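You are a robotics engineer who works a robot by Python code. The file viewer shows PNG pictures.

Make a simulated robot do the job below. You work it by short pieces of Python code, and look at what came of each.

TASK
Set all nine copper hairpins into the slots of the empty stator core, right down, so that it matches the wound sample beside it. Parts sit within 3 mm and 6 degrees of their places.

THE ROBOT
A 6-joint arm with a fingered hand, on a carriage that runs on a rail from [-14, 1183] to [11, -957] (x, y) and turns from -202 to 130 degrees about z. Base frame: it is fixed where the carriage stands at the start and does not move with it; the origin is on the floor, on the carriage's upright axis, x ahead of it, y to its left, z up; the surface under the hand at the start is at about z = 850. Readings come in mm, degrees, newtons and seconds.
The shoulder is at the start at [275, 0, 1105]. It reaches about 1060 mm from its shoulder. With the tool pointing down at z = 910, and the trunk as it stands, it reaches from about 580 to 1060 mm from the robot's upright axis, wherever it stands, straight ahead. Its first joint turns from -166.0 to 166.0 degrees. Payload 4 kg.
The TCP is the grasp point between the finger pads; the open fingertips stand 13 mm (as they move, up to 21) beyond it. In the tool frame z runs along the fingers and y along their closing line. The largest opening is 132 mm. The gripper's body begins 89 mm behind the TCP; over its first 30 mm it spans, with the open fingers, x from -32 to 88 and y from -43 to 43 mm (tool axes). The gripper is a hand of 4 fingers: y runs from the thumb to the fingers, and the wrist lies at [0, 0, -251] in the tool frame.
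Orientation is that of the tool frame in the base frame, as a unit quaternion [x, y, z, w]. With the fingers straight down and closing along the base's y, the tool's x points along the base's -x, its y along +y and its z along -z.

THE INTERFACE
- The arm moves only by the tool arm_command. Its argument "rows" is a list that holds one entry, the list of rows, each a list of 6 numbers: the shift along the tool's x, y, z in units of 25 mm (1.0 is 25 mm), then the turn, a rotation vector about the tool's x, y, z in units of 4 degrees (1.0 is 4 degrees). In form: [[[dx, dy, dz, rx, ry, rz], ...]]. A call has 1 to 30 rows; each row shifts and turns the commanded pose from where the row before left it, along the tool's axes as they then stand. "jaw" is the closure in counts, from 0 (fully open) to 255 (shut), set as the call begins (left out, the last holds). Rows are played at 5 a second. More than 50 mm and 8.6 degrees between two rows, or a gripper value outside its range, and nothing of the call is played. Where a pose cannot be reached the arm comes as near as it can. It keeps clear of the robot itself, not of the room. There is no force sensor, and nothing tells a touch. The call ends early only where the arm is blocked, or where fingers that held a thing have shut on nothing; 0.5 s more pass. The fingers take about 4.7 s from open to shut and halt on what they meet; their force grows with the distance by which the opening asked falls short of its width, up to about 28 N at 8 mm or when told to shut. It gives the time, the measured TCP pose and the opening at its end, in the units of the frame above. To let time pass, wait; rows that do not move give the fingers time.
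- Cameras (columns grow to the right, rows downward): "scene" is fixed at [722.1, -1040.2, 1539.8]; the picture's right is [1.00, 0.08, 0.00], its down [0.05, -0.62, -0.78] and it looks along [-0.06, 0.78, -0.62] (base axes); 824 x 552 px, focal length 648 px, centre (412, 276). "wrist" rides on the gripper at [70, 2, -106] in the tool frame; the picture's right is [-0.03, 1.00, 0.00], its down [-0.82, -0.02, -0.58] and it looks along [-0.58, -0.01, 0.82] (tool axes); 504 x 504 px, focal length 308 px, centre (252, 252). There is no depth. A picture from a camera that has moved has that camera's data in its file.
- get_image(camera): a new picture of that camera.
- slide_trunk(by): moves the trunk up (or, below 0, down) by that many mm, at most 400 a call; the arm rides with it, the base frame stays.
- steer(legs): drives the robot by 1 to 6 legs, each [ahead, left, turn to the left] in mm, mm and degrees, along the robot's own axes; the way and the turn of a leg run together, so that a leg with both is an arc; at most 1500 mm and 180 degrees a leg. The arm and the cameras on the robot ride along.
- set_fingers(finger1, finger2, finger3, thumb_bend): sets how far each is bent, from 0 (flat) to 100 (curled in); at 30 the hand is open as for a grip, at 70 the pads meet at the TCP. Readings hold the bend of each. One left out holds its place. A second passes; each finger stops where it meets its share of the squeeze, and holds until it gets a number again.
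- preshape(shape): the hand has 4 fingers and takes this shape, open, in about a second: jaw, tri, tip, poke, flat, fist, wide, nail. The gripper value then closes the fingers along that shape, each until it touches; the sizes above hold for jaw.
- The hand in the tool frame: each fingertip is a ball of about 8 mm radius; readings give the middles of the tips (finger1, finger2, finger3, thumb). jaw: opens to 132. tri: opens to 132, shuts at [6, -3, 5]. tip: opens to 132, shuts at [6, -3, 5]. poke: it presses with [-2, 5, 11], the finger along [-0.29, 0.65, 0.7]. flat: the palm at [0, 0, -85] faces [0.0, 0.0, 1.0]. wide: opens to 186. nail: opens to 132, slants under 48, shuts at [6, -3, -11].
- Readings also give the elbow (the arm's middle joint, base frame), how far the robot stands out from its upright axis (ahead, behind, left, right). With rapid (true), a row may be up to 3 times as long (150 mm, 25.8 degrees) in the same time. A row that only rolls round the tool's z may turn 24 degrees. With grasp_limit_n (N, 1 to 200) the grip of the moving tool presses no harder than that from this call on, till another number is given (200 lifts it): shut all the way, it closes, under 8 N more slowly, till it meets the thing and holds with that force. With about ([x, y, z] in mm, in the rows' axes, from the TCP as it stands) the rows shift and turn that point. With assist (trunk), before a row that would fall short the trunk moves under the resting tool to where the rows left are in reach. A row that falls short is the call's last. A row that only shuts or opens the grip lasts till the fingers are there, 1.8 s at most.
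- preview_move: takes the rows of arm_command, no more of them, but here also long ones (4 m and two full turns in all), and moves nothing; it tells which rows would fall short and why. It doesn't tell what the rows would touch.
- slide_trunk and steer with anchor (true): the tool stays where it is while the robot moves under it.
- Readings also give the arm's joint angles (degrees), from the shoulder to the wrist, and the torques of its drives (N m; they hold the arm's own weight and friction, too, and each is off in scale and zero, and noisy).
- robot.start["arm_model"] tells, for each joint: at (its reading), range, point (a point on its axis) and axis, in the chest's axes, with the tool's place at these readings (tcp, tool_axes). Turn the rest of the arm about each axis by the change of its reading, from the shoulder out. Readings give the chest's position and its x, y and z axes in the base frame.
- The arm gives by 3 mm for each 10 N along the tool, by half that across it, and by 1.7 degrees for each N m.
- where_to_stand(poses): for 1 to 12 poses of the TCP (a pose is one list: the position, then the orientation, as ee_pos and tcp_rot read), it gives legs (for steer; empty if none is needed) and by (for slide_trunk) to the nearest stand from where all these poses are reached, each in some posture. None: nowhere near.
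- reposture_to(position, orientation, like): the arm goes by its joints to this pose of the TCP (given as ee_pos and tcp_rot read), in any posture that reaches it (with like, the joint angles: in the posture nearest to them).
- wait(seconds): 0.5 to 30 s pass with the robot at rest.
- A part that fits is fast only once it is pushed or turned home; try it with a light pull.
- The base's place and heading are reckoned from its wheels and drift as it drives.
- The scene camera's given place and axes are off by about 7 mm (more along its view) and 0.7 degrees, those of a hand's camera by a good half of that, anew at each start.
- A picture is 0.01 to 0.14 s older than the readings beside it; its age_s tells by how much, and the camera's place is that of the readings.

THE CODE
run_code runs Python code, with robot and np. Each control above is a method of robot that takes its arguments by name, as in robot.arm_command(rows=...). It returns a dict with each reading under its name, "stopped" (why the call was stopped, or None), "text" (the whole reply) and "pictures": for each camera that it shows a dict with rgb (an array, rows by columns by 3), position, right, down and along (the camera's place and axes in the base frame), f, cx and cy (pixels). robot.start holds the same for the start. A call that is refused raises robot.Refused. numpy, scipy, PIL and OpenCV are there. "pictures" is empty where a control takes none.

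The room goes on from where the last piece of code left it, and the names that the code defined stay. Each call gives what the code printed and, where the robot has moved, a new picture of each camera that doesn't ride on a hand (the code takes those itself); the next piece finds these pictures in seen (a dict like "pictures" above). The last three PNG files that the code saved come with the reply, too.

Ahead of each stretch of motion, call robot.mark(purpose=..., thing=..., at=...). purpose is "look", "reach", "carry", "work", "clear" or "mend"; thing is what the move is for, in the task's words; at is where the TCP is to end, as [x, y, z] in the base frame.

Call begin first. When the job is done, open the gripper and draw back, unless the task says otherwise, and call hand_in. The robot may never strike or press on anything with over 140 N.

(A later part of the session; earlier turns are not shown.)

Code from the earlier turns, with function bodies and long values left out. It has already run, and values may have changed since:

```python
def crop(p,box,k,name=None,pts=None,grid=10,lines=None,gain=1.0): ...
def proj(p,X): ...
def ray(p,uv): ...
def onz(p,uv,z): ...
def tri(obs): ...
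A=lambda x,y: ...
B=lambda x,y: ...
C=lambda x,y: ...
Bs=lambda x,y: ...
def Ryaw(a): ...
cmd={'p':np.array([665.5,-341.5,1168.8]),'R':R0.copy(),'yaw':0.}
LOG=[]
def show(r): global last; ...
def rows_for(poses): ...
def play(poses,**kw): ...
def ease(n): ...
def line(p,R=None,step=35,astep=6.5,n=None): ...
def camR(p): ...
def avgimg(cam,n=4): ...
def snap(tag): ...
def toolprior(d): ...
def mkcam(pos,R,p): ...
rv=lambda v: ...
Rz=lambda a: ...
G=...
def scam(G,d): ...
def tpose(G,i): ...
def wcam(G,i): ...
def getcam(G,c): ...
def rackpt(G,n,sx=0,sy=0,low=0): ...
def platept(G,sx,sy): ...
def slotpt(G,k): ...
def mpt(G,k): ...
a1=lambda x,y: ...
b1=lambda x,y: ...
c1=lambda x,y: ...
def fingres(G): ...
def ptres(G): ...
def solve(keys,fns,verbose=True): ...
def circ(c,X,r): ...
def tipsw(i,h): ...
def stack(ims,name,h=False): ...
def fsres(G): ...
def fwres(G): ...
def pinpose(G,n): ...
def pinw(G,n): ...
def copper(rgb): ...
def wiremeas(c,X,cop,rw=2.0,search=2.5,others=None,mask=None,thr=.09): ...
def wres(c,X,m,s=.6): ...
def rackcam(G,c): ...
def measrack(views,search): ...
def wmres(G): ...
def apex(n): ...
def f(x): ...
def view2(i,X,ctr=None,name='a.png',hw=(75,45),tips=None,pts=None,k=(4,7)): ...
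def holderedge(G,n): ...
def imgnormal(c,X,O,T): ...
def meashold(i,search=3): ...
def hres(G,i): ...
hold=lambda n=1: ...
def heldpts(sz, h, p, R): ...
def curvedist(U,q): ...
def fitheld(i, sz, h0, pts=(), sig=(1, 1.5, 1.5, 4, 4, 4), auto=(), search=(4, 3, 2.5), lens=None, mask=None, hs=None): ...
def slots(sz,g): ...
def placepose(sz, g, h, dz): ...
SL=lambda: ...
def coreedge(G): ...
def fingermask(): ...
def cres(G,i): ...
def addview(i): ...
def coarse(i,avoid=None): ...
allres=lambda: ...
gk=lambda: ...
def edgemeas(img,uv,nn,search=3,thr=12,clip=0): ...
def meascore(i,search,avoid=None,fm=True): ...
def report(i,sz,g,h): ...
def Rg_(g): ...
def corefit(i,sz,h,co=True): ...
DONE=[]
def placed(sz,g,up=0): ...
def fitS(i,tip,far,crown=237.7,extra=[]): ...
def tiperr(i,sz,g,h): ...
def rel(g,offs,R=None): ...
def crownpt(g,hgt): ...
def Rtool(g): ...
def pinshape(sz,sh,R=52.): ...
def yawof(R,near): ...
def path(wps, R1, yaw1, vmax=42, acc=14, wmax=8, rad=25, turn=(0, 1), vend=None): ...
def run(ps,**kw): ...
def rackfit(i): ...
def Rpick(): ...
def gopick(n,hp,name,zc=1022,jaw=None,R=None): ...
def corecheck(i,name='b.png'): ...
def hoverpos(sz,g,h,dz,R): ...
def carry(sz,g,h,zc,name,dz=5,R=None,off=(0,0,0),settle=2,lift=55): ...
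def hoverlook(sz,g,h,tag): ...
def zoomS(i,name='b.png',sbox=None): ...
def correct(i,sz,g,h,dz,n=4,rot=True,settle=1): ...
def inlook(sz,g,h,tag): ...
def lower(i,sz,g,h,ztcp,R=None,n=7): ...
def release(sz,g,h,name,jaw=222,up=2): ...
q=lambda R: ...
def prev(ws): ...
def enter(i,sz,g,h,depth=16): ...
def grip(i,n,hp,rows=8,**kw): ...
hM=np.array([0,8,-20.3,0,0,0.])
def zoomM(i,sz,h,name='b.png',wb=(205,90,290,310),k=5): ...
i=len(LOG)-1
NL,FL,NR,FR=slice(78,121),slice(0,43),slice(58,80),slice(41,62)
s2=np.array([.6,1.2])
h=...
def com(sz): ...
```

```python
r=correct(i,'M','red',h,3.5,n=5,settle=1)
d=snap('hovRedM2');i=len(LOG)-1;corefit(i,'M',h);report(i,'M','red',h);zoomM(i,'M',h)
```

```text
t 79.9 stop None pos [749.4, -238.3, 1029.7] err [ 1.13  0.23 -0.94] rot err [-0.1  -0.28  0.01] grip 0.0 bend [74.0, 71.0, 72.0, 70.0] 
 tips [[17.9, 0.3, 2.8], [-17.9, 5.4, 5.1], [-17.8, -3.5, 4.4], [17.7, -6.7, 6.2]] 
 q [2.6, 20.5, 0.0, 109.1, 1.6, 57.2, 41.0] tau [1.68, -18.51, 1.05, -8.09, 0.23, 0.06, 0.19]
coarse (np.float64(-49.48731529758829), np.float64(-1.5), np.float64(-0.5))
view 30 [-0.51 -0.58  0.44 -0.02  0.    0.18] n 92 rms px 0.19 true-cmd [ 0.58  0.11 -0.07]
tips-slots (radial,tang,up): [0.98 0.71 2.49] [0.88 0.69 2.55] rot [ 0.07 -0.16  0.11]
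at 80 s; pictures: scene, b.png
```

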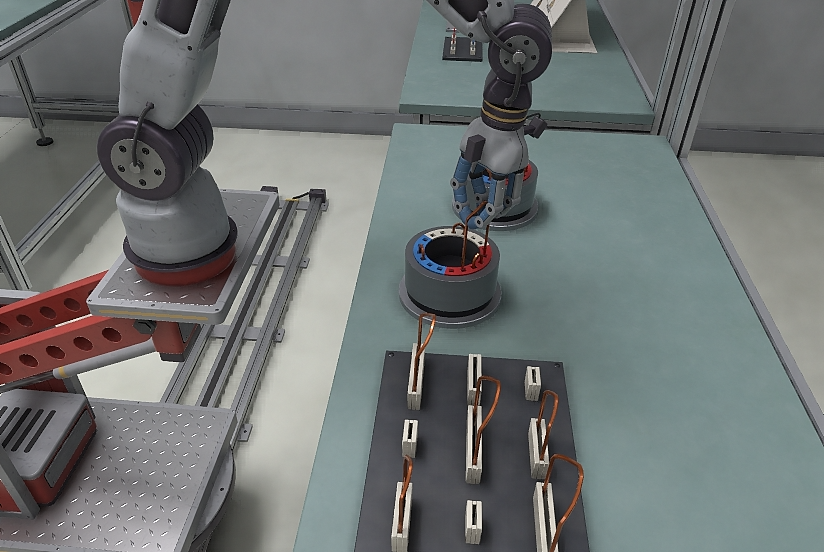

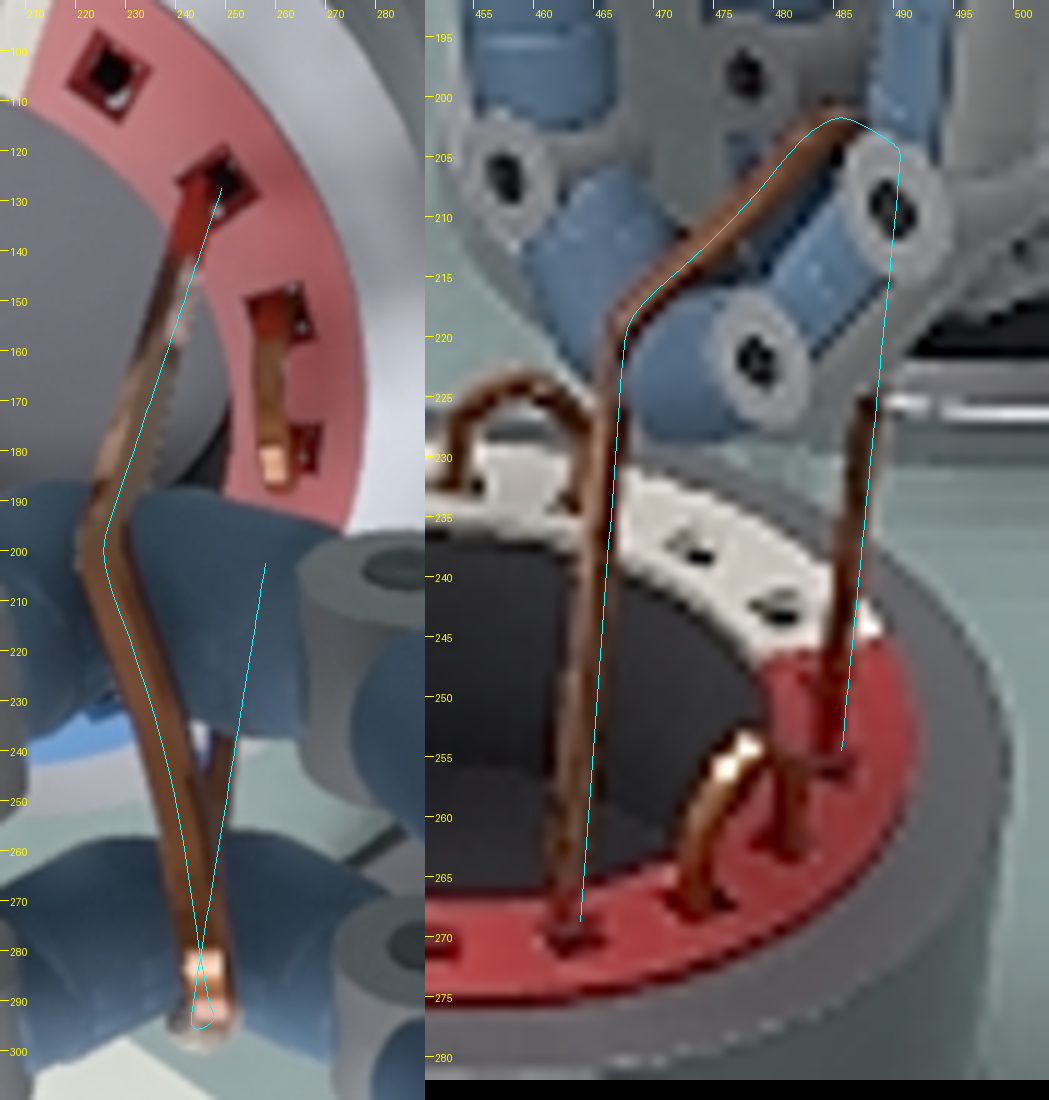

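```python
h=fitheld(i,'M',h,[('w',-1,(246.2,128.4),s2),('w',NL,(235.4,163),.6),('w',slice(70,85),(225.6,196),.8),('w',NR,(235.4,230),.6),('w',NR,(245.6,276),.6),('w',FR,(245.6,295.6),1),('w',FL,(249,244),.8),
 ('s',0,(462.7,268.5),s2),('s',FL,(464.9,242),.6),('s',NL,(487.1,231.2),.6),('s',-1,(484.6,254),s2)],sig=(1,2,.7,3,3,3))
report(i,'M','red',h)
r=enter(i,'M','red',h);i=inlook('M','red',h,'inRedM')
```

```text
held [ -0.63   3.86 -21.75  -4.93   3.08  -5.09] +- [0.61 0.2  0.54 0.22 0.48 0.5 ] {} res [-0.61  0.04 -0.37 -0.11 -0.49 -0.12 -0.03  0.01  0.65 -0.1   0.09  0.22 -0.4  -0.05 -0.1  -0.27 -0.67 -0.07 -0.47 -0.06 -0.18  0.07]
tips-slots (radial,tang,up): [-1.39  0.43  2.59] [-1.37  0.41  2.43] rot [-0.18  1.22 -0.03]
t 81.7 stop None pos [747.0, -238.5, 1011.4] err [-0.05  0.02 -0.74] rot err [-0.1  -0.28  0.01] grip 0.0 bend [74.0, 71.0, 72.0, 70.0] 
 tips [[17.9, 0.3, 2.8], [-17.9, 5.4, 5.1], [-17.8, -3.5, 4.4], [17.7, -6.7, 6.2]] 
 q [2.6, 21.8, 0.0, 110.4, 1.7, 54.6, 40.9] tau [1.35, -18.9, 0.9, -7.97, 0.08, -0.03, 0.22]
coarse (np.float64(-48.020433960525445), np.float64(-0.5), np.float64(-0.5))
view 31 [ 0.92 -0.65  0.77 -0.    0.06  0.06] n 89 rms px 0.19 true-cmd [ 0.23 -0.01  0.21]
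tips-slots (radial,tang,up): [ -2.64  -0.66 -15.63] [ -2.48  -0.68 -15.81] rot [-0.2   1.25 -0.19]
at 82 s; pictures: scene, a.png
```

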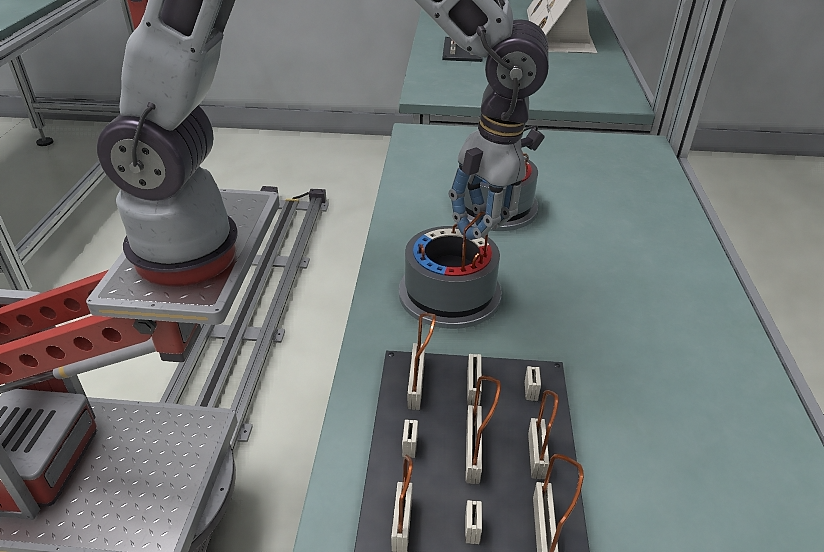

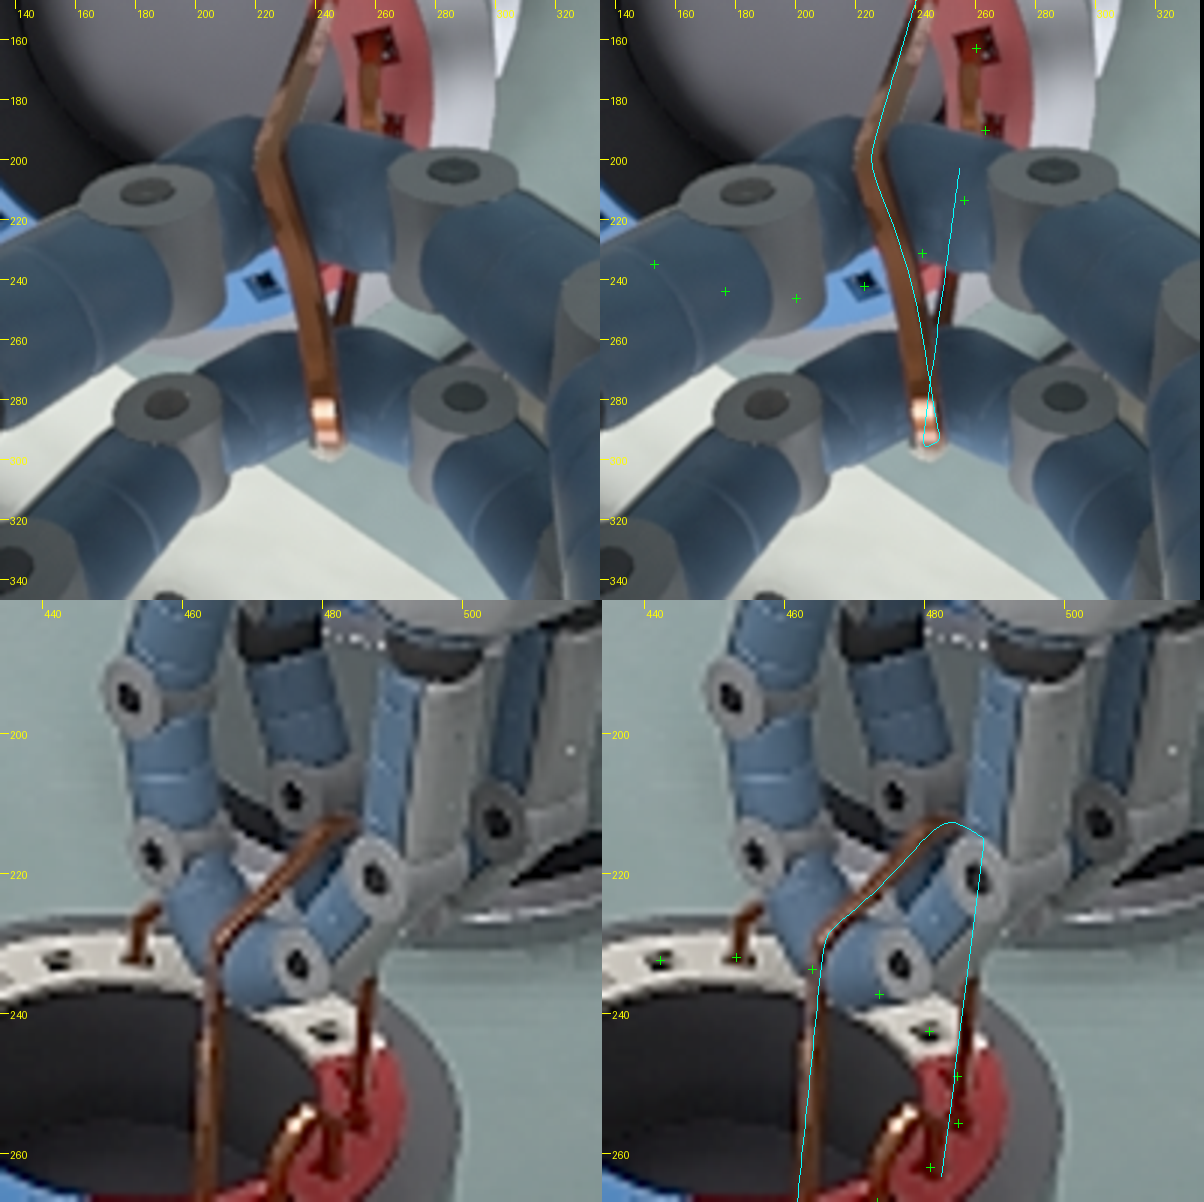

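```python
h[1]=3.2
def clearance(p,R,ys=np.arange(-22,23,2)):
    Y=np.concatenate([placed(s,g) for s,g in DONE]);T=np.array([p+R@[x,y,5] for x in(-18,18) for y in ys])
    return round(np.min(np.linalg.norm(T[:,None]-Y,axis=2))-11.3,1)
def lowz(i,sz,g,h,R=None,gap=1.5):
    R=tpose(G,i)[1] if R is None else R;X=placed(sz,g);p=X[len(X)//2]-R@h[:3];z0=p[2];p[2]=1000
    while clearance(p,R)>gap and p[2]>z0:p[2]-=.5
    print('release z',p[2],'drop',p[2]-z0);return p[2]
r=lower(i,'M','red',h,lowz(i,'M','red',h))
assert not r['stopped']
i=release('M','red',h,'medium copper hairpin',jaw=203,up=0.5)
```

```text
release z 967.0 drop 16.057423444634537
t 83.6 stop None pos [748.8, -238.9, 966.6] err [ 0.94 -0.06 -0.19] rot err [-0.1  -0.28  0.01] grip 0.0 bend [74.0, 71.0, 72.0, 70.0] 
 tips [[17.9, 0.3, 2.8], [-17.9, 5.4, 5.1], [-17.8, -3.5, 4.4], [17.7, -6.7, 6.2]] 
 q [2.7, 25.8, 0.0, 112.4, 1.8, 48.6, 40.6] tau [1.22, -19.73, 1.13, -7.06, 0.1, -0.08, 0.2]
t 85.1 stop None pos [748.7, -238.9, 966.7] err [ 0.84 -0.06 -0.59] rot err [-0.1  -0.28  0.01] grip 26.1 bend [62.0, 62.0, 62.0, 62.0] 
 tips [[17.4, 21.4, 5.0], [-18.3, 22.3, 5.2], [-18.1, -22.8, 4.5], [18.3, -21.6, 6.3]] 
 q [2.7, 25.8, 0.0, 112.4, 1.8, 48.7, 40.6] tau [1.62, -19.78, 0.92, -7.07, 0.15, -0.03, 0.2]
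coarse (np.float64(-39.06879927122217), np.float64(-1.5), np.float64(-0.5))
view 32 [-0.15 -0.37  0.49  0.02  0.01  0.01] n 70 rms px 0.18 true-cmd [ 0.87 -0.09  0.32]
at 85 s; pictures: scene, a.png
```

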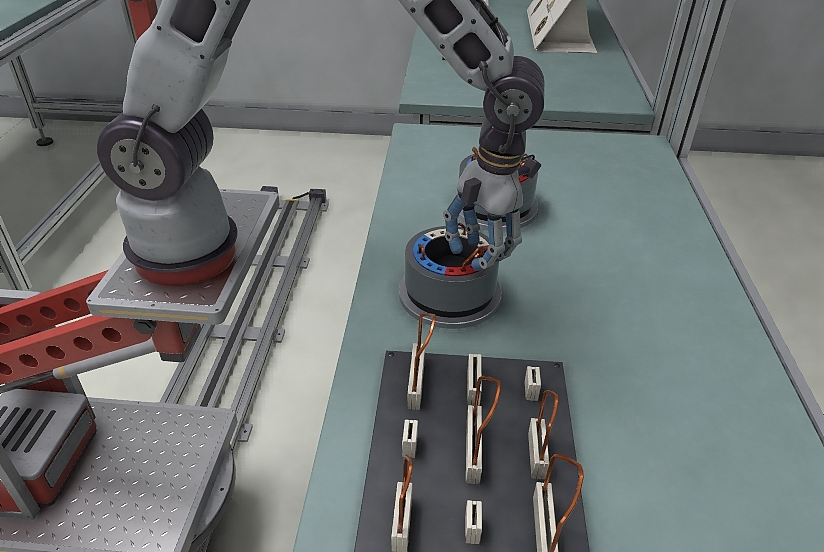

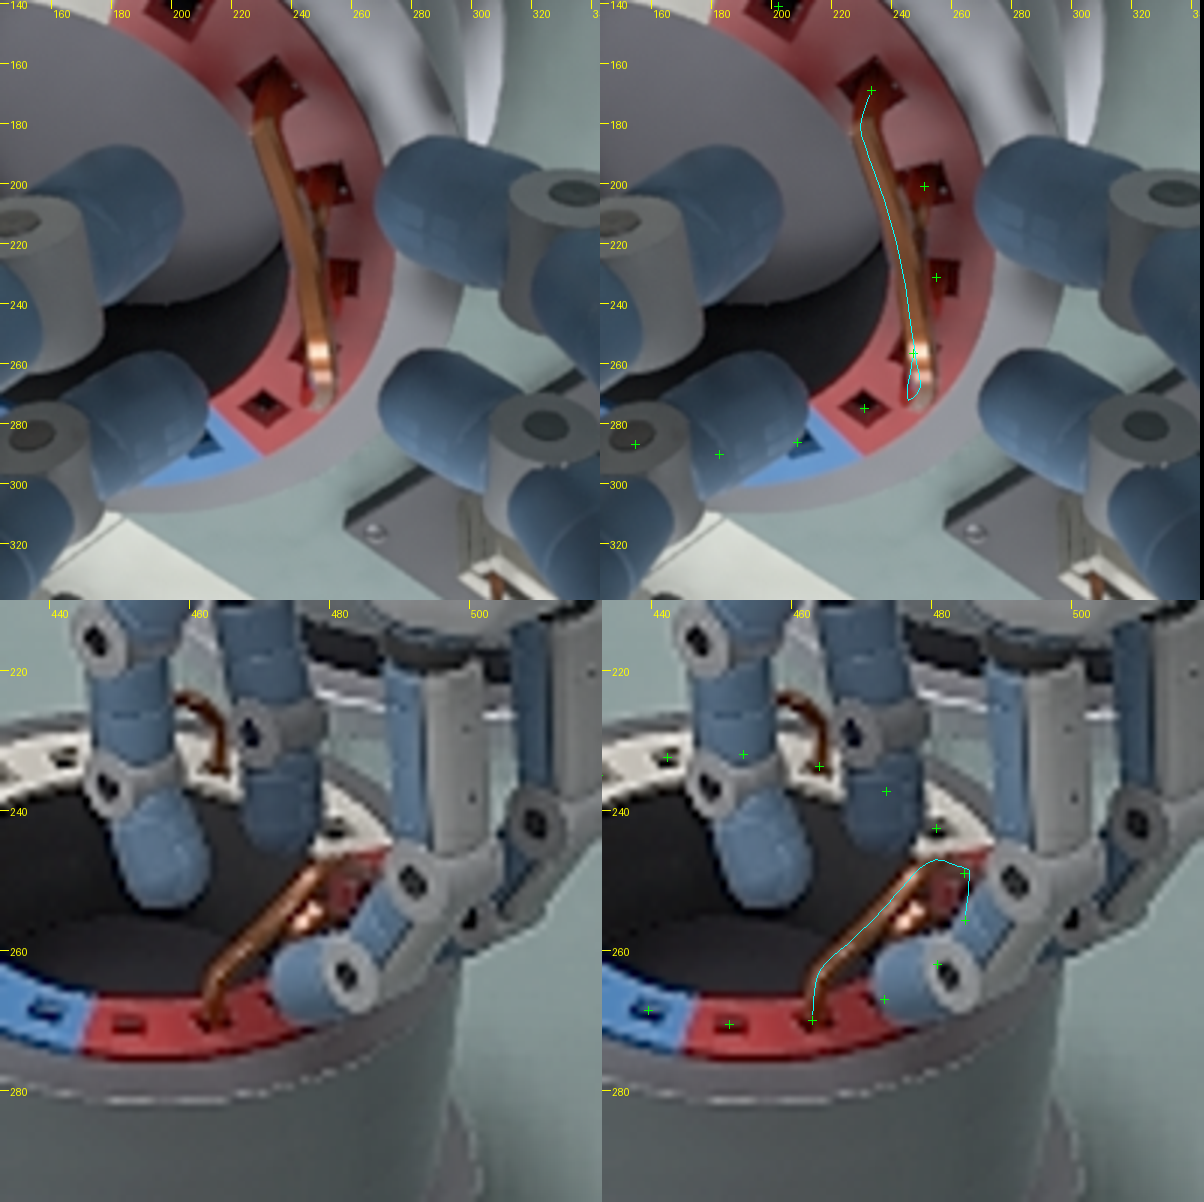

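```python
cmd['p']=cmd['p']+[.5,0,0.3]
i=gopick('M2',[0,7,-19],'medium copper hairpin',zc=1022)
corecheck(i)
```

```text
14 every row is in reach
fingertips at the last pose, as now be
t 88.5 stop None pos [837.5, -527.8, 952.3] err [ 0.71 -0.09  1.64] rot err [-0.    0.16  0.21] grip 26.1 bend [62.0, 62.0, 62.0, 62.0] 
 tips [[17.4, 21.4, 5.0], [-18.3, 22.3, 5.2], [-18.1, -22.8, 4.5], [18.3, -21.6, 6.3]] 
 q [28.5, 41.7, 0.0, 85.0, -0.1, 53.3, -29.4] tau [1.55, -26.83, 0.99, -7.99, 0.07, -0.14, 0.24]
view 33 [-0.13  0.14 -0.56 -0.11  0.    0.07] n 50 true-cmd [0.03 0.41 0.9 ]
apex in tool [ -0.49   6.93 -18.11]
at 89 s; pictures: scene, a.png, b.png
```

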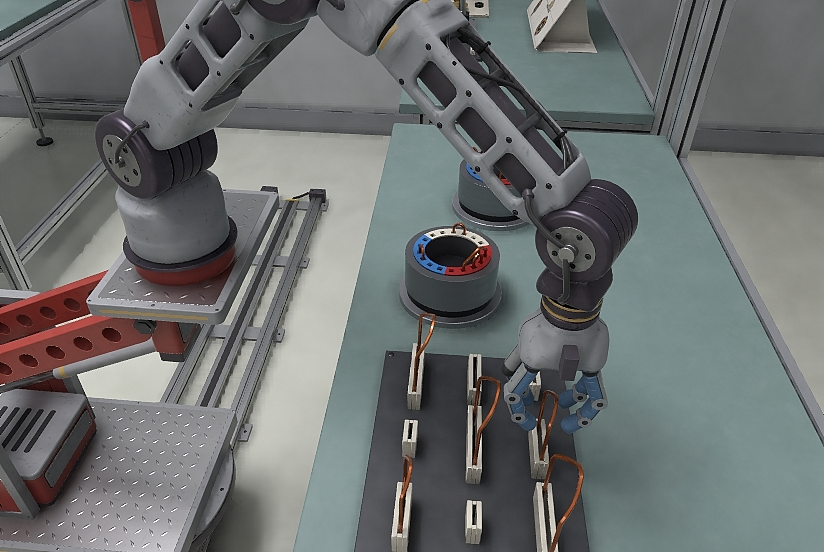

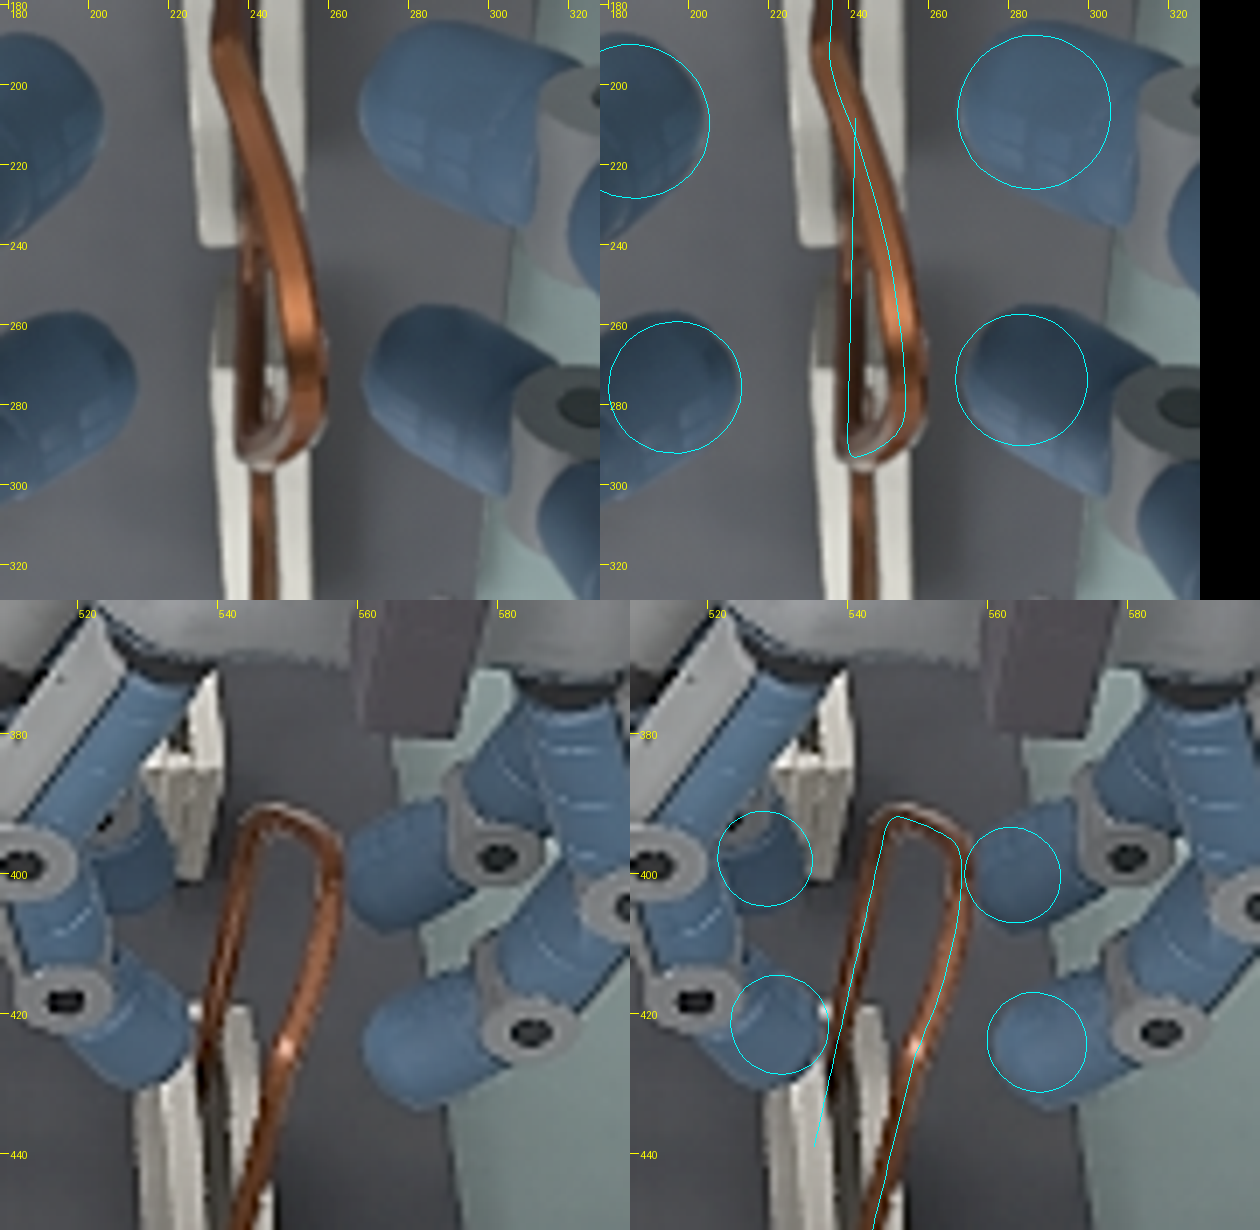

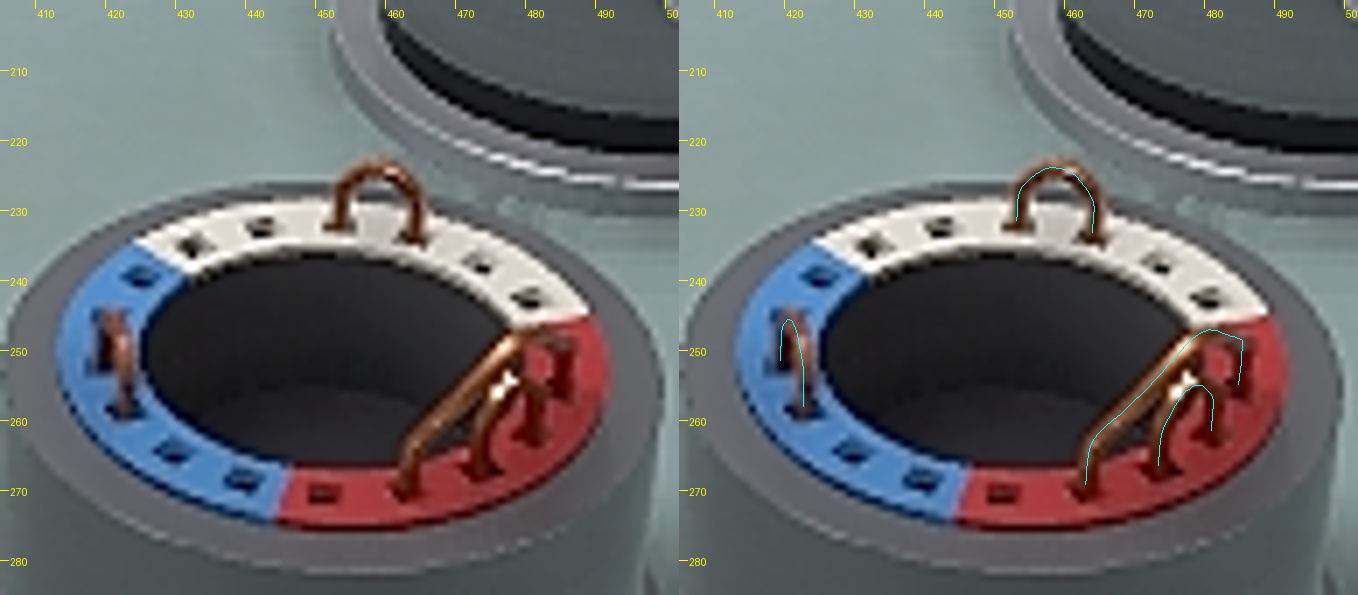

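```python
grip(i,'M2',[0,7.5,-19.5])
hM=np.array([0,6.5,-21,-2.5,0,0.])
r=run(carry('M','white',hM,1085,'medium copper hairpin',dz=6,settle=3))
d=snap('hovWhiteM');i=len(LOG)-1;corefit(i,'M',hM);report(i,'M','white',hM);zoomM(i,'M',hM)
```

```text
t 90.6 stop None pos [836.6, -527.8, 949.9] err [0.26 0.32 0.35] rot err [-0.    0.16  0.21] grip 0.1 bend [71.0, 72.0, 72.0, 70.0] 
 tips [[17.7, 4.7, 3.6], [-18.2, 4.0, 3.8], [-18.0, -3.5, 4.0], [17.9, -2.0, 4.2]] 
 q [28.5, 41.8, 0.0, 85.1, -0.1, 53.2, -29.4] tau [1.57, -26.55, 0.81, -8.44, 0.23, -0.19, 0.15]
28 every row is in reach
t 96.7 stop None pos [718.1, -167.8, 1034.2] err [-0.78  1.18 -0.47] rot err [-0.12 -0.1   0.17] grip 0.1 bend [71.0, 73.0, 70.0, 70.0] 
 tips [[17.8, 6.1, 4.7], [-18.2, 1.1, 1.9], [-17.7, -7.4, 5.8], [17.8, -3.0, 5.0]] 
 q [-7.1, 13.6, 0.0, 118.6, -0.1, 47.7, -73.7] tau [1.67, -15.92, 0.96, -8.04, 0.09, -0.14, 0.16]
coarse (np.float64(-47.073447937751276), np.float64(1.0), np.float64(-1.0))
view 34 [ 0.12 -0.99  1.05 -0.03  0.02 -0.01] n 86 rms px 0.14 true-cmd [-0.47  0.11 -0.09]
tips-slots (radial,tang,up): [-0.07  0.33  5.95] [-0.2   0.31  5.85] rot [-0.11 -2.39  0.15]
at 97 s; pictures: scene, b.png
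```

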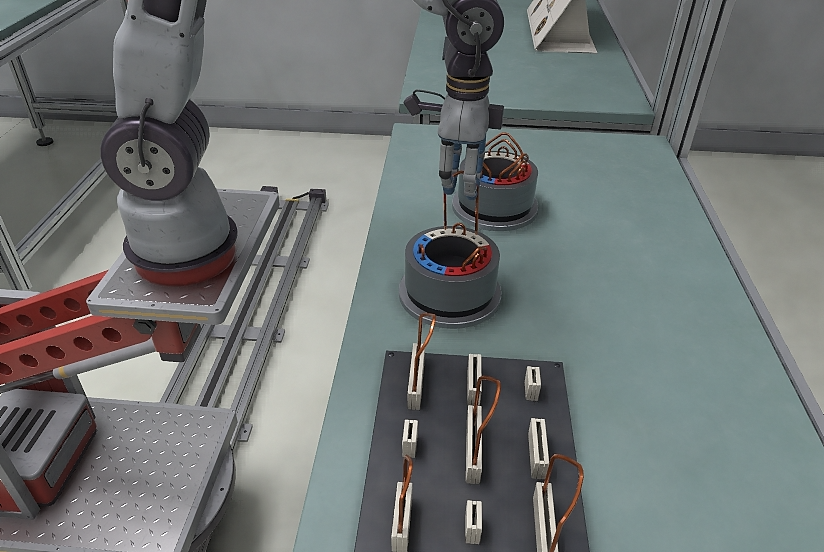

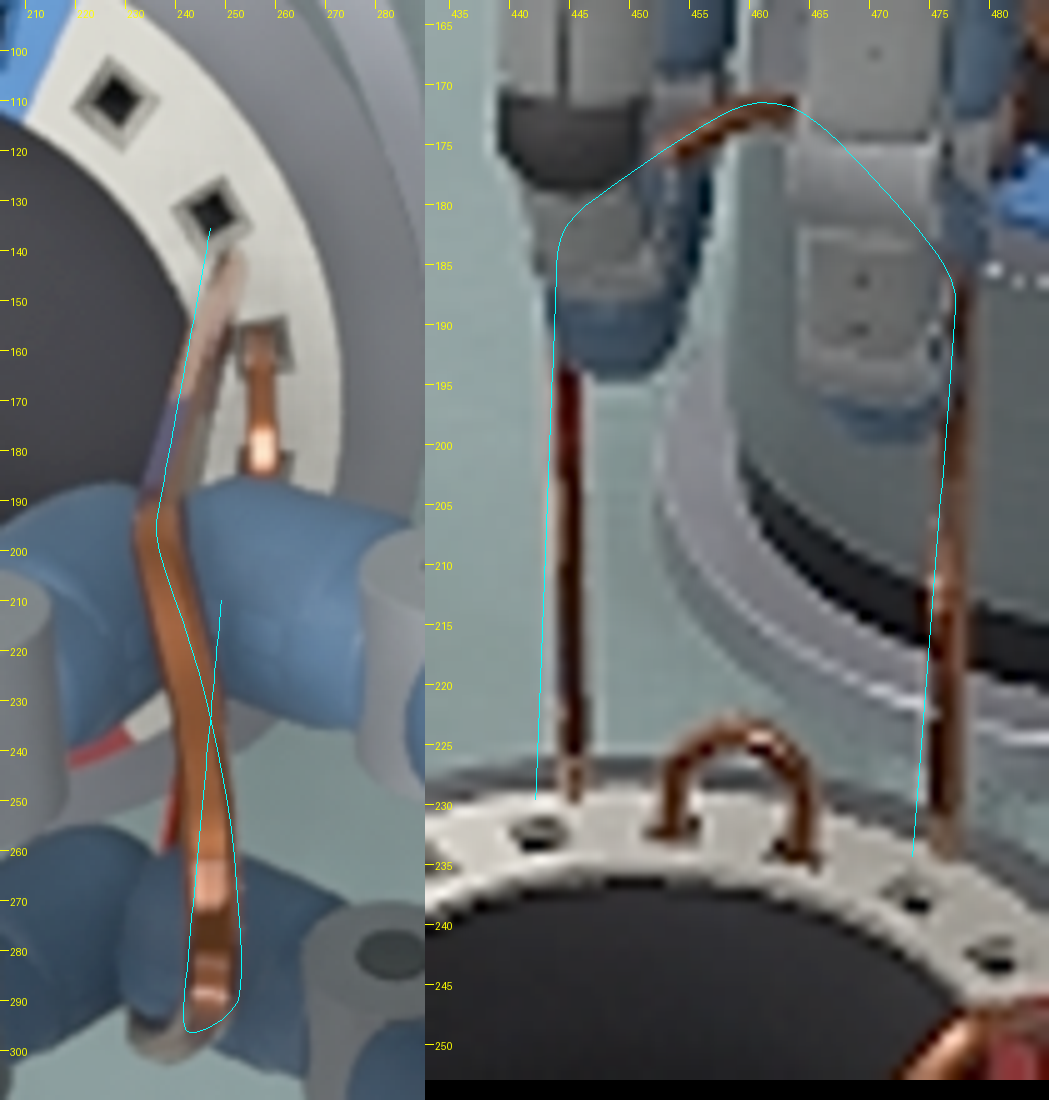

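```python
def zoomM(i,sz,h,name='b.png',wb=(205,90,290,310),k=5,save=True):
    global ZM
    cw=wcam(G,i);cs=scam(G,LOG[i]);X=heldpts(sz,h,*tpose(G,i));u=proj(cs,X[[22,-23]].mean(0)).astype(int);w=26 if sz=='M' else 36
    sb=(u[0]-w,u[1]-45,u[0]+w,u[1]+45);ZM=(wb,k,sb)
    if save:stack([crop(cw,wb,k,gain=1.3,grid=10,lines=[proj(cw,X)]),crop(cs,sb,12,gain=1.3,grid=5,lines=[proj(cs,X)])],name,True)
def Z(L):
    wb,k,sb=ZM;W=(wb[2]-wb[0])*k;o=[]
    for j,x,y in L:
        s=s2 if isinstance(j,int) else .6
        o.append(('w',j,(wb[0]+x/k,wb[1]+y/k),s) if x<W else ('s',j,(sb[0]+(x-W)/12,sb[1]+y/12),s))
    return o
NS,FSH,AP=slice(70,85),slice(36,52),slice(54,67)
zoomM(i,'M',hM,save=False)
h=fitheld(i,'M',np.array([0,4,-21,-2,-3,4.]),Z([(-1,232,262),(NL,188,410),(NS,158,525),(NR,196,700),(NR,211,900),(FR,175,1047),(FSH,145,1033),(FL,178,825),(-1,573,797),(NL,570,500),(0,945,852),(FL,953,500),(NR,720,130),(AP,775,110)]),sig=(2,5,3,8,5,8))
report(i,'M','white',h)
r=correct(i,'M','white',h,3.5,n=4,settle=1)
d=snap('hovWhiteM2');i=len(LOG)-1;corefit(i,'M',h);report(i,'M','white',h);zoomM(i,'M',h)
```

```text
held [ -0.84   4.08 -21.75  -4.02  -1.98   4.11] +- [0.64 0.17 0.52 0.24 0.48 0.34] {} res [-0.92  0.47 -0.89 -0.23 -0.81 -0.18  1.4  -0.27 -0.06  0.    0.45  0.92 -0.15 -0.01 -0.51 -0.09 -0.2  -0.11  0.15 -0.   -0.24  0.38 -0.19 -0.01  0.42  0.71
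 -0.01  0.34]
tips-slots (radial,tang,up): [-1.6  -3.98  7.58] [ 2.06 -4.16  5.8 ] rot [-2.09 -3.91 -3.97]
t 97.9 stop None pos [719.4, -161.9, 1030.0] err [ 0.35  1.46 -1.69] rot err [-0.18 -0.44  0.23] grip 0.1 bend [71.0, 74.0, 70.0, 70.0] 
 tips [[17.8, 6.1, 4.7], [-18.2, 1.1, 1.9], [-17.7, -7.4, 5.8], [17.8, -3.0, 5.0]] 
 q [-9.6, 15.5, 0.0, 116.6, -4.2, 50.9, -72.5] tau [2.08, -16.72, 0.9, -7.49, 0.05, -0.16, 0.16]
coarse (np.float64(-47.730608760708904), np.float64(-1.0), np.float64(-1.0))
view 35 [-1.1  -0.45  0.92 -0.04  0.05  0.04] n 88 rms px 0.16 true-cmd [-0.72  1.01 -0.73]
tips-slots (radial,tang,up): [1.   0.01 2.98] [ 0.88 -0.01  2.76] rot [-0.25 -0.06  0.13]
at 98 s; pictures: scene, b.png
```

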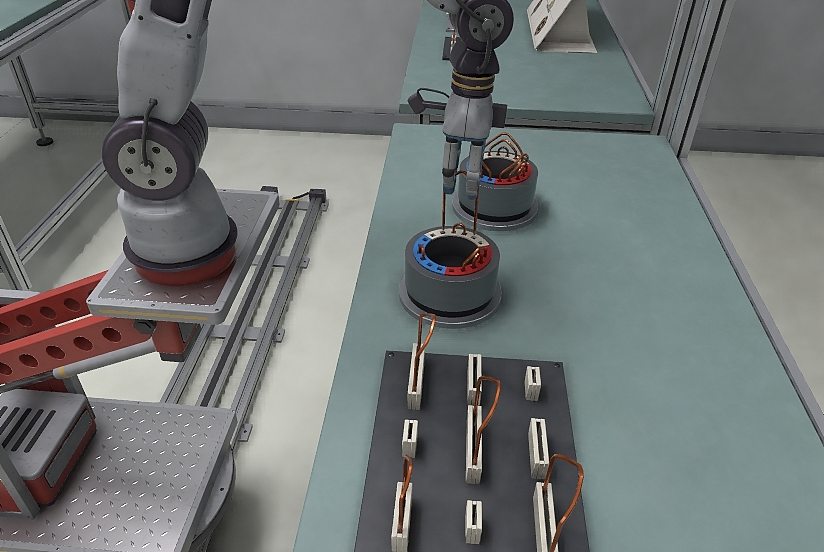

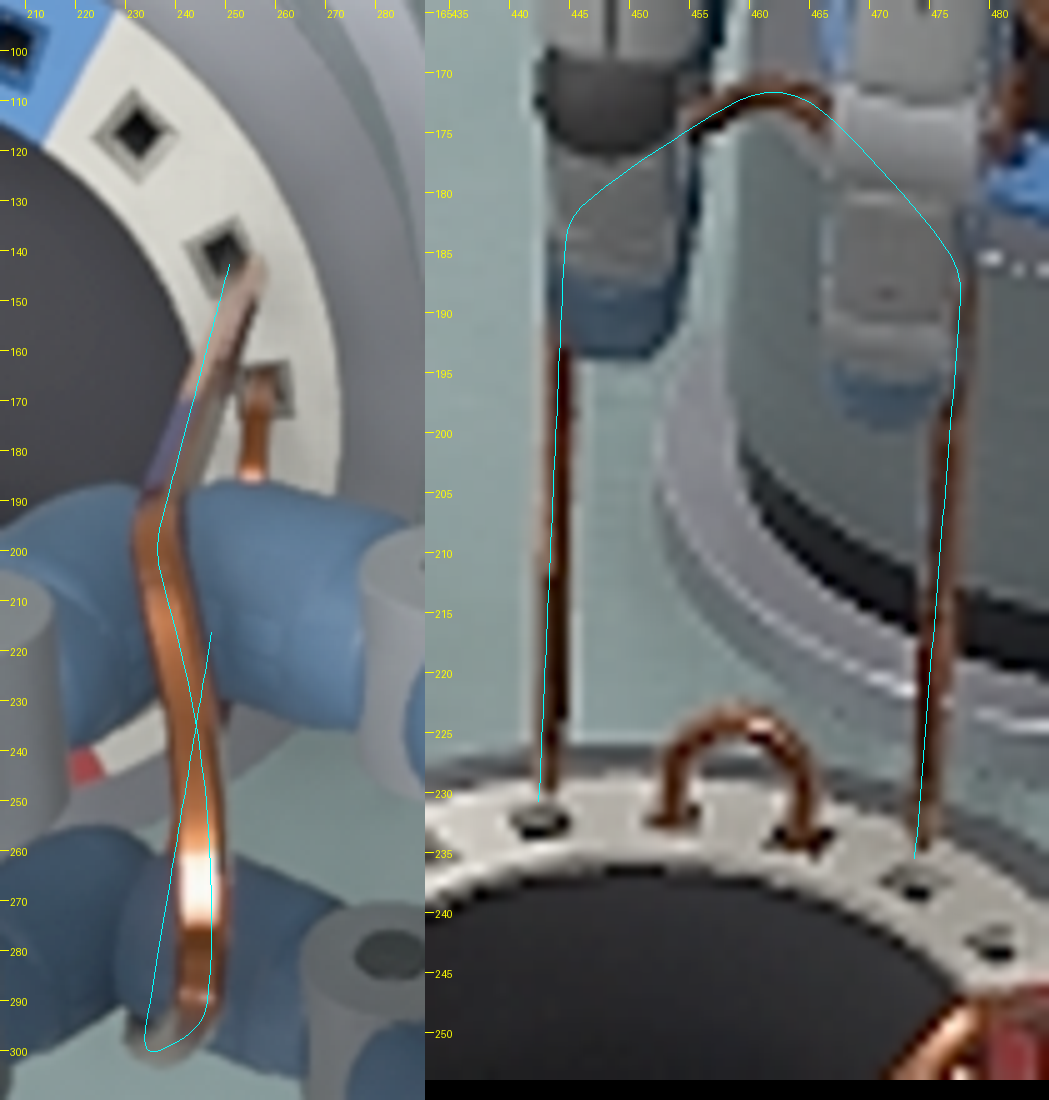

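```python
h=fitheld(i,'M',h,Z([(-1,253,267),(NL,198,410),(NS,158,525),(NR,190,700),(NR,202,900),(FR,175,1047),(FSH,145,1035),(FL,219,715),(-1,547,790),(NL,556,500),(0,920,846),(FL,946,500),(NR,715,118),(AP,775,94)]),sig=(1,2,.7,3,3,2))
report(i,'M','white',h)
r=correct(i,'M','white',h,2.5,n=3,rot=False,settle=1)
d=snap('hovWhiteM3');i=len(LOG)-1;corefit(i,'M',h);report(i,'M','white',h);zoomM(i,'M',h)
```

```text
held [ -0.68   3.4  -21.91  -6.    -2.22   3.56] +- [0.51 0.18 0.42 0.2  0.41 0.37] {} res [-0.38  0.19 -0.87 -0.31 -0.54 -0.17  1.34 -0.24 -0.11 -0.    0.54  0.82 -1.11 -0.15  0.47  0.1  -0.27  0.06  0.08  0.    0.14 -0.11 -0.09 -0.01  0.26  0.43
 -0.    0.04]
tips-slots (radial,tang,up): [ 4.37 -0.2   3.1 ] [ 3.78 -0.23  2.73] rot [-0.39 -2.05  0.66]
t 99.4 stop None pos [717.7, -166.4, 1029.9] err [-0.48  0.95 -1.38] rot err [-0.18 -0.44  0.23] grip 0.1 bend [71.0, 74.0, 70.0, 70.0] 
 tips [[17.8, 6.1, 4.7], [-18.2, 1.1, 1.9], [-17.7, -7.4, 5.8], [17.8, -3.0, 5.0]] 
 q [-9.1, 15.4, 0.0, 116.8, -4.2, 50.7, -73.0] tau [1.51, -16.05, 0.84, -7.99, -0.03, -0.06, 0.2]
coarse (np.float64(-49.671761750988935), np.float64(0.0), np.float64(-1.5))
view 36 [-0.37 -0.73  0.88 -0.    0.02  0.06] n 90 rms px 0.18 true-cmd [-0.36  0.24 -0.53]
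tips-slots (radial,tang,up): [-0.39 -0.42  2.87] [-0.92 -0.45  2.53] rot [-0.37 -2.09  0.6 ]
at 99 s; pictures: scene, b.png
```

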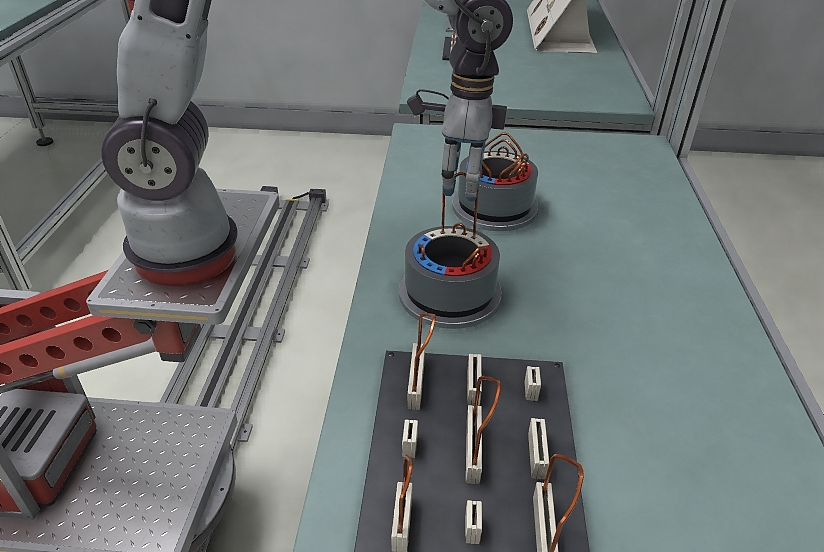

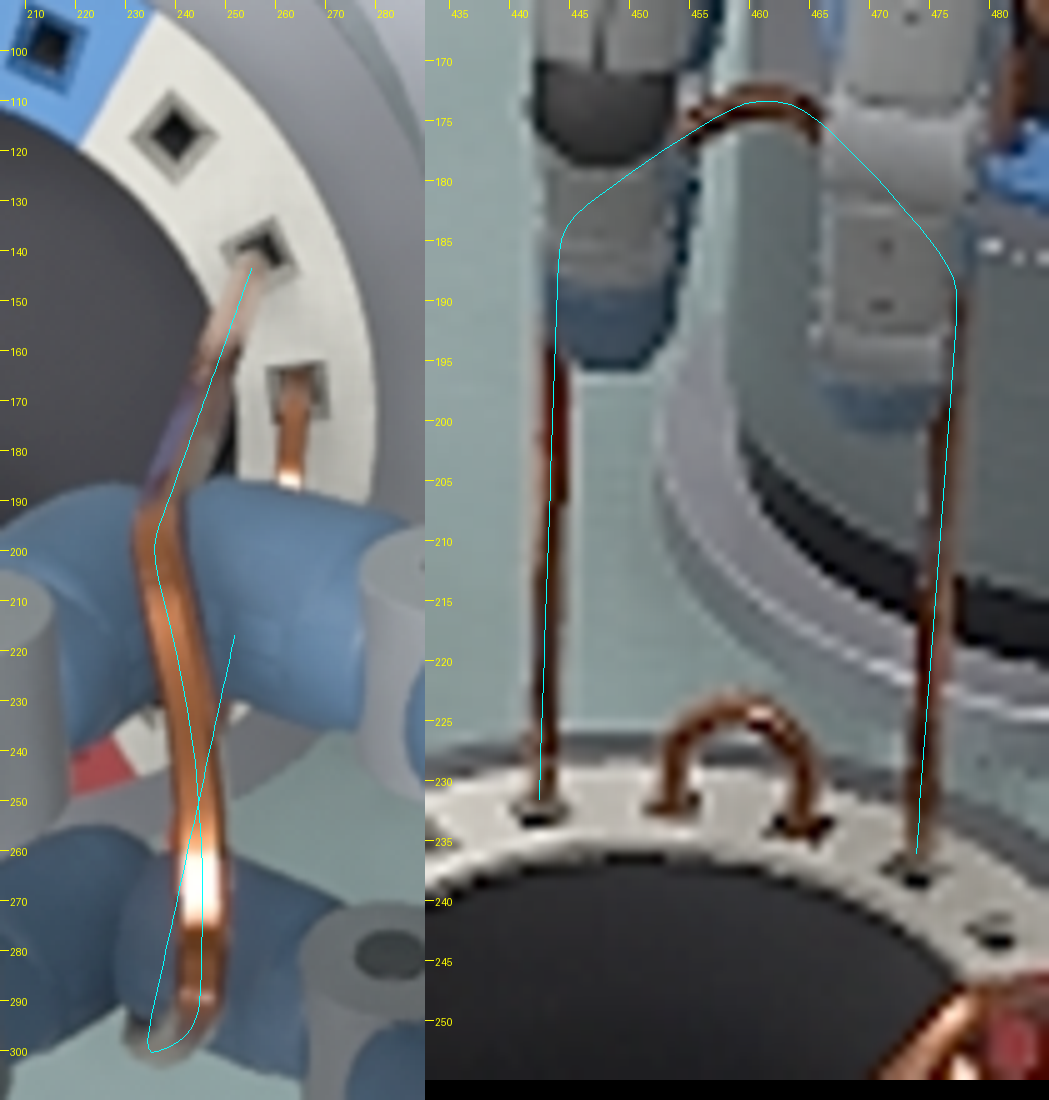

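```python
h[3]+=.15
r=enter(i,'M','white',h)
d=snap('inWhiteM');i=len(LOG)-1;corefit(i,'M',h);report(i,'M','white',h);zoomM(i,'M',h)
```

```text
t 101.3 stop None pos [718.8, -161.2, 1010.2] err [-0.44  1.61 -2.37] rot err [-0.19 -0.44  0.12] grip 0.1 bend [71.0, 74.0, 70.0, 70.0] 
 tips [[17.8, 6.1, 4.7], [-18.2, 1.1, 1.9], [-17.7, -7.4, 5.8], [17.8, -3.0, 5.0]] 
 q [-9.8, 17.2, 0.0, 117.8, -4.4, 48.0, -72.1] tau [1.54, -17.62, 0.75, -8.01, 0.1, 0.04, 0.15]
coarse (np.float64(-43.57784578132715), np.float64(-0.5), np.float64(-1.5))
view 37 [-0.77 -0.19  1.18 -0.03  0.03  0.02] n 88 rms px 0.14 true-cmd [-0.96  1.3  -1.34]
tips-slots (radial,tang,up): [  4.74  -0.05 -16.62] [  4.23  -0.08 -17.  ] rot [-0.41 -1.82  0.57]
at 101 s; pictures: scene, b.png
```

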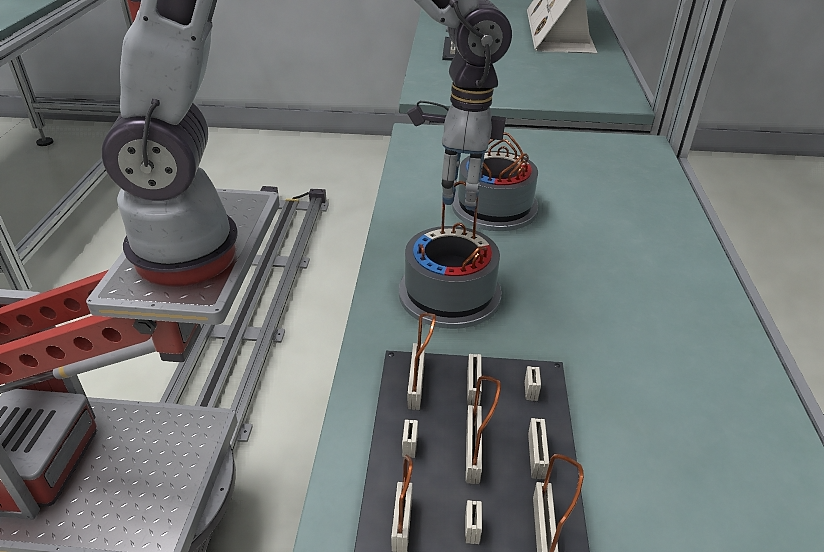

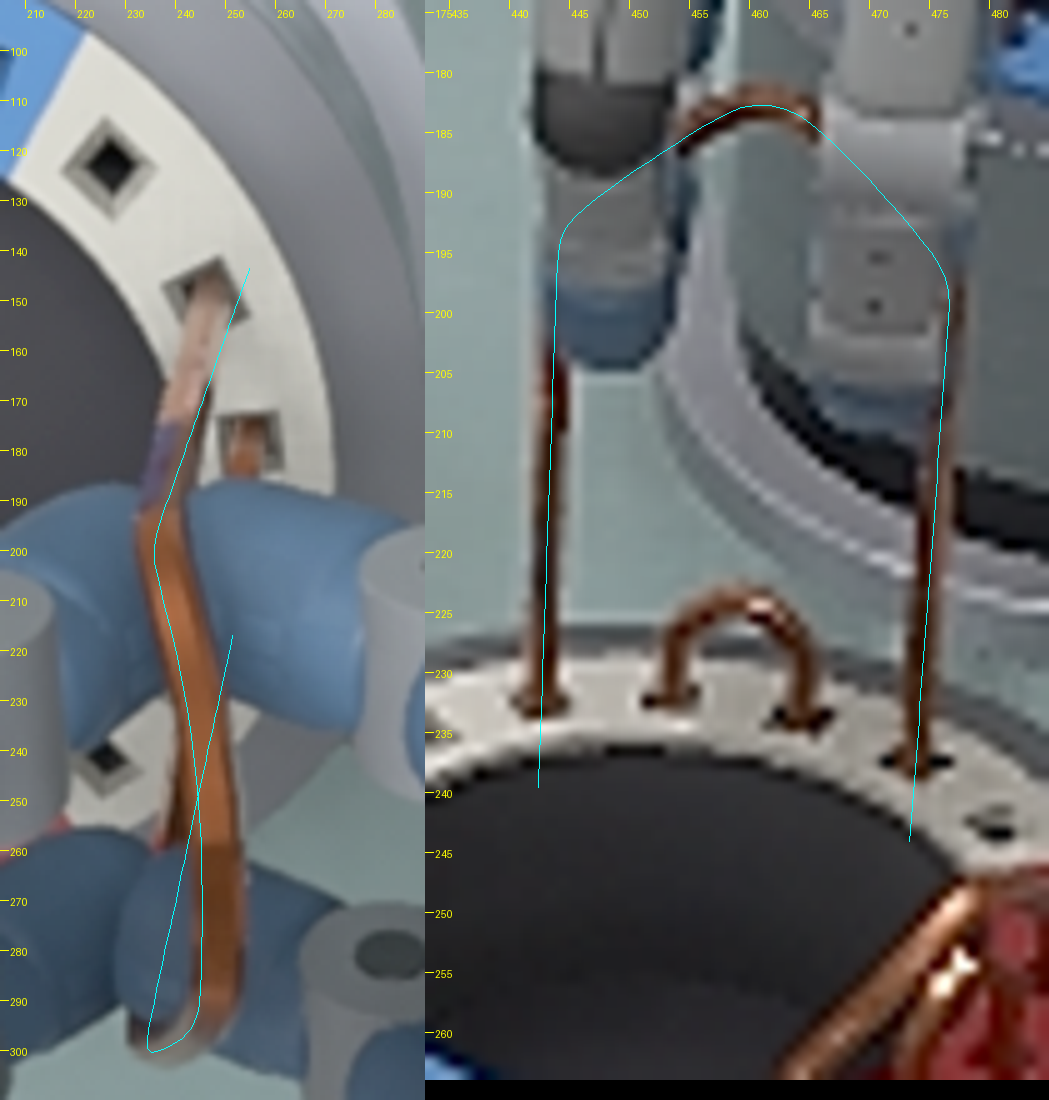

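```python
h[1]=4.5
r=lower(i,'M','white',h,lowz(i,'M','white',h))
assert not r['stopped']
i=release('M','white',h,'medium copper hairpin',jaw=203,up=0.5)
```

```text
release z 967.0 drop 16.277158549888895
t 103.1 stop None pos [717.2, -163.5, 966.6] err [-2.54  1.52 -1.74] rot err [ 0.06 -0.11  0.22] grip 0.1 bend [71.0, 74.0, 70.0, 70.0] 
 tips [[17.8, 6.1, 4.7], [-18.2, 1.1, 1.9], [-17.7, -7.4, 5.8], [17.8, -3.0, 5.0]] 
 q [-9.5, 21.3, 0.0, 120.0, -4.9, 41.7, -71.6] tau [1.44, -18.33, 0.96, -6.77, 0.02, -0.14, 0.17]
t 104.8 stop None pos [720.7, -163.3, 967.4] err [ 0.96  1.72 -1.44] rot err [ 0.06 -0.22  0.33] grip 27.1 bend [62.0, 62.0, 61.0, 62.0] 
 tips [[17.7, 21.7, 5.5], [-18.9, 21.4, 5.5], [-17.4, -21.7, 5.5], [18.2, -21.2, 5.2]] 
 q [-9.4, 21.3, 0.0, 119.9, -4.9, 41.8, -71.7] tau [1.19, -17.58, 1.0, -6.91, -0.06, -0.02, 0.21]
coarse (np.float64(-43.29656191328698), np.float64(-1.0), np.float64(-3.0))
view 38 [-1.28 -1.28  0.89 -0.02  0.   -0.04] n 75 rms px 0.16 true-cmd [-0.98  0.61 -0.25]
at 105 s; pictures: scene, a.png
```

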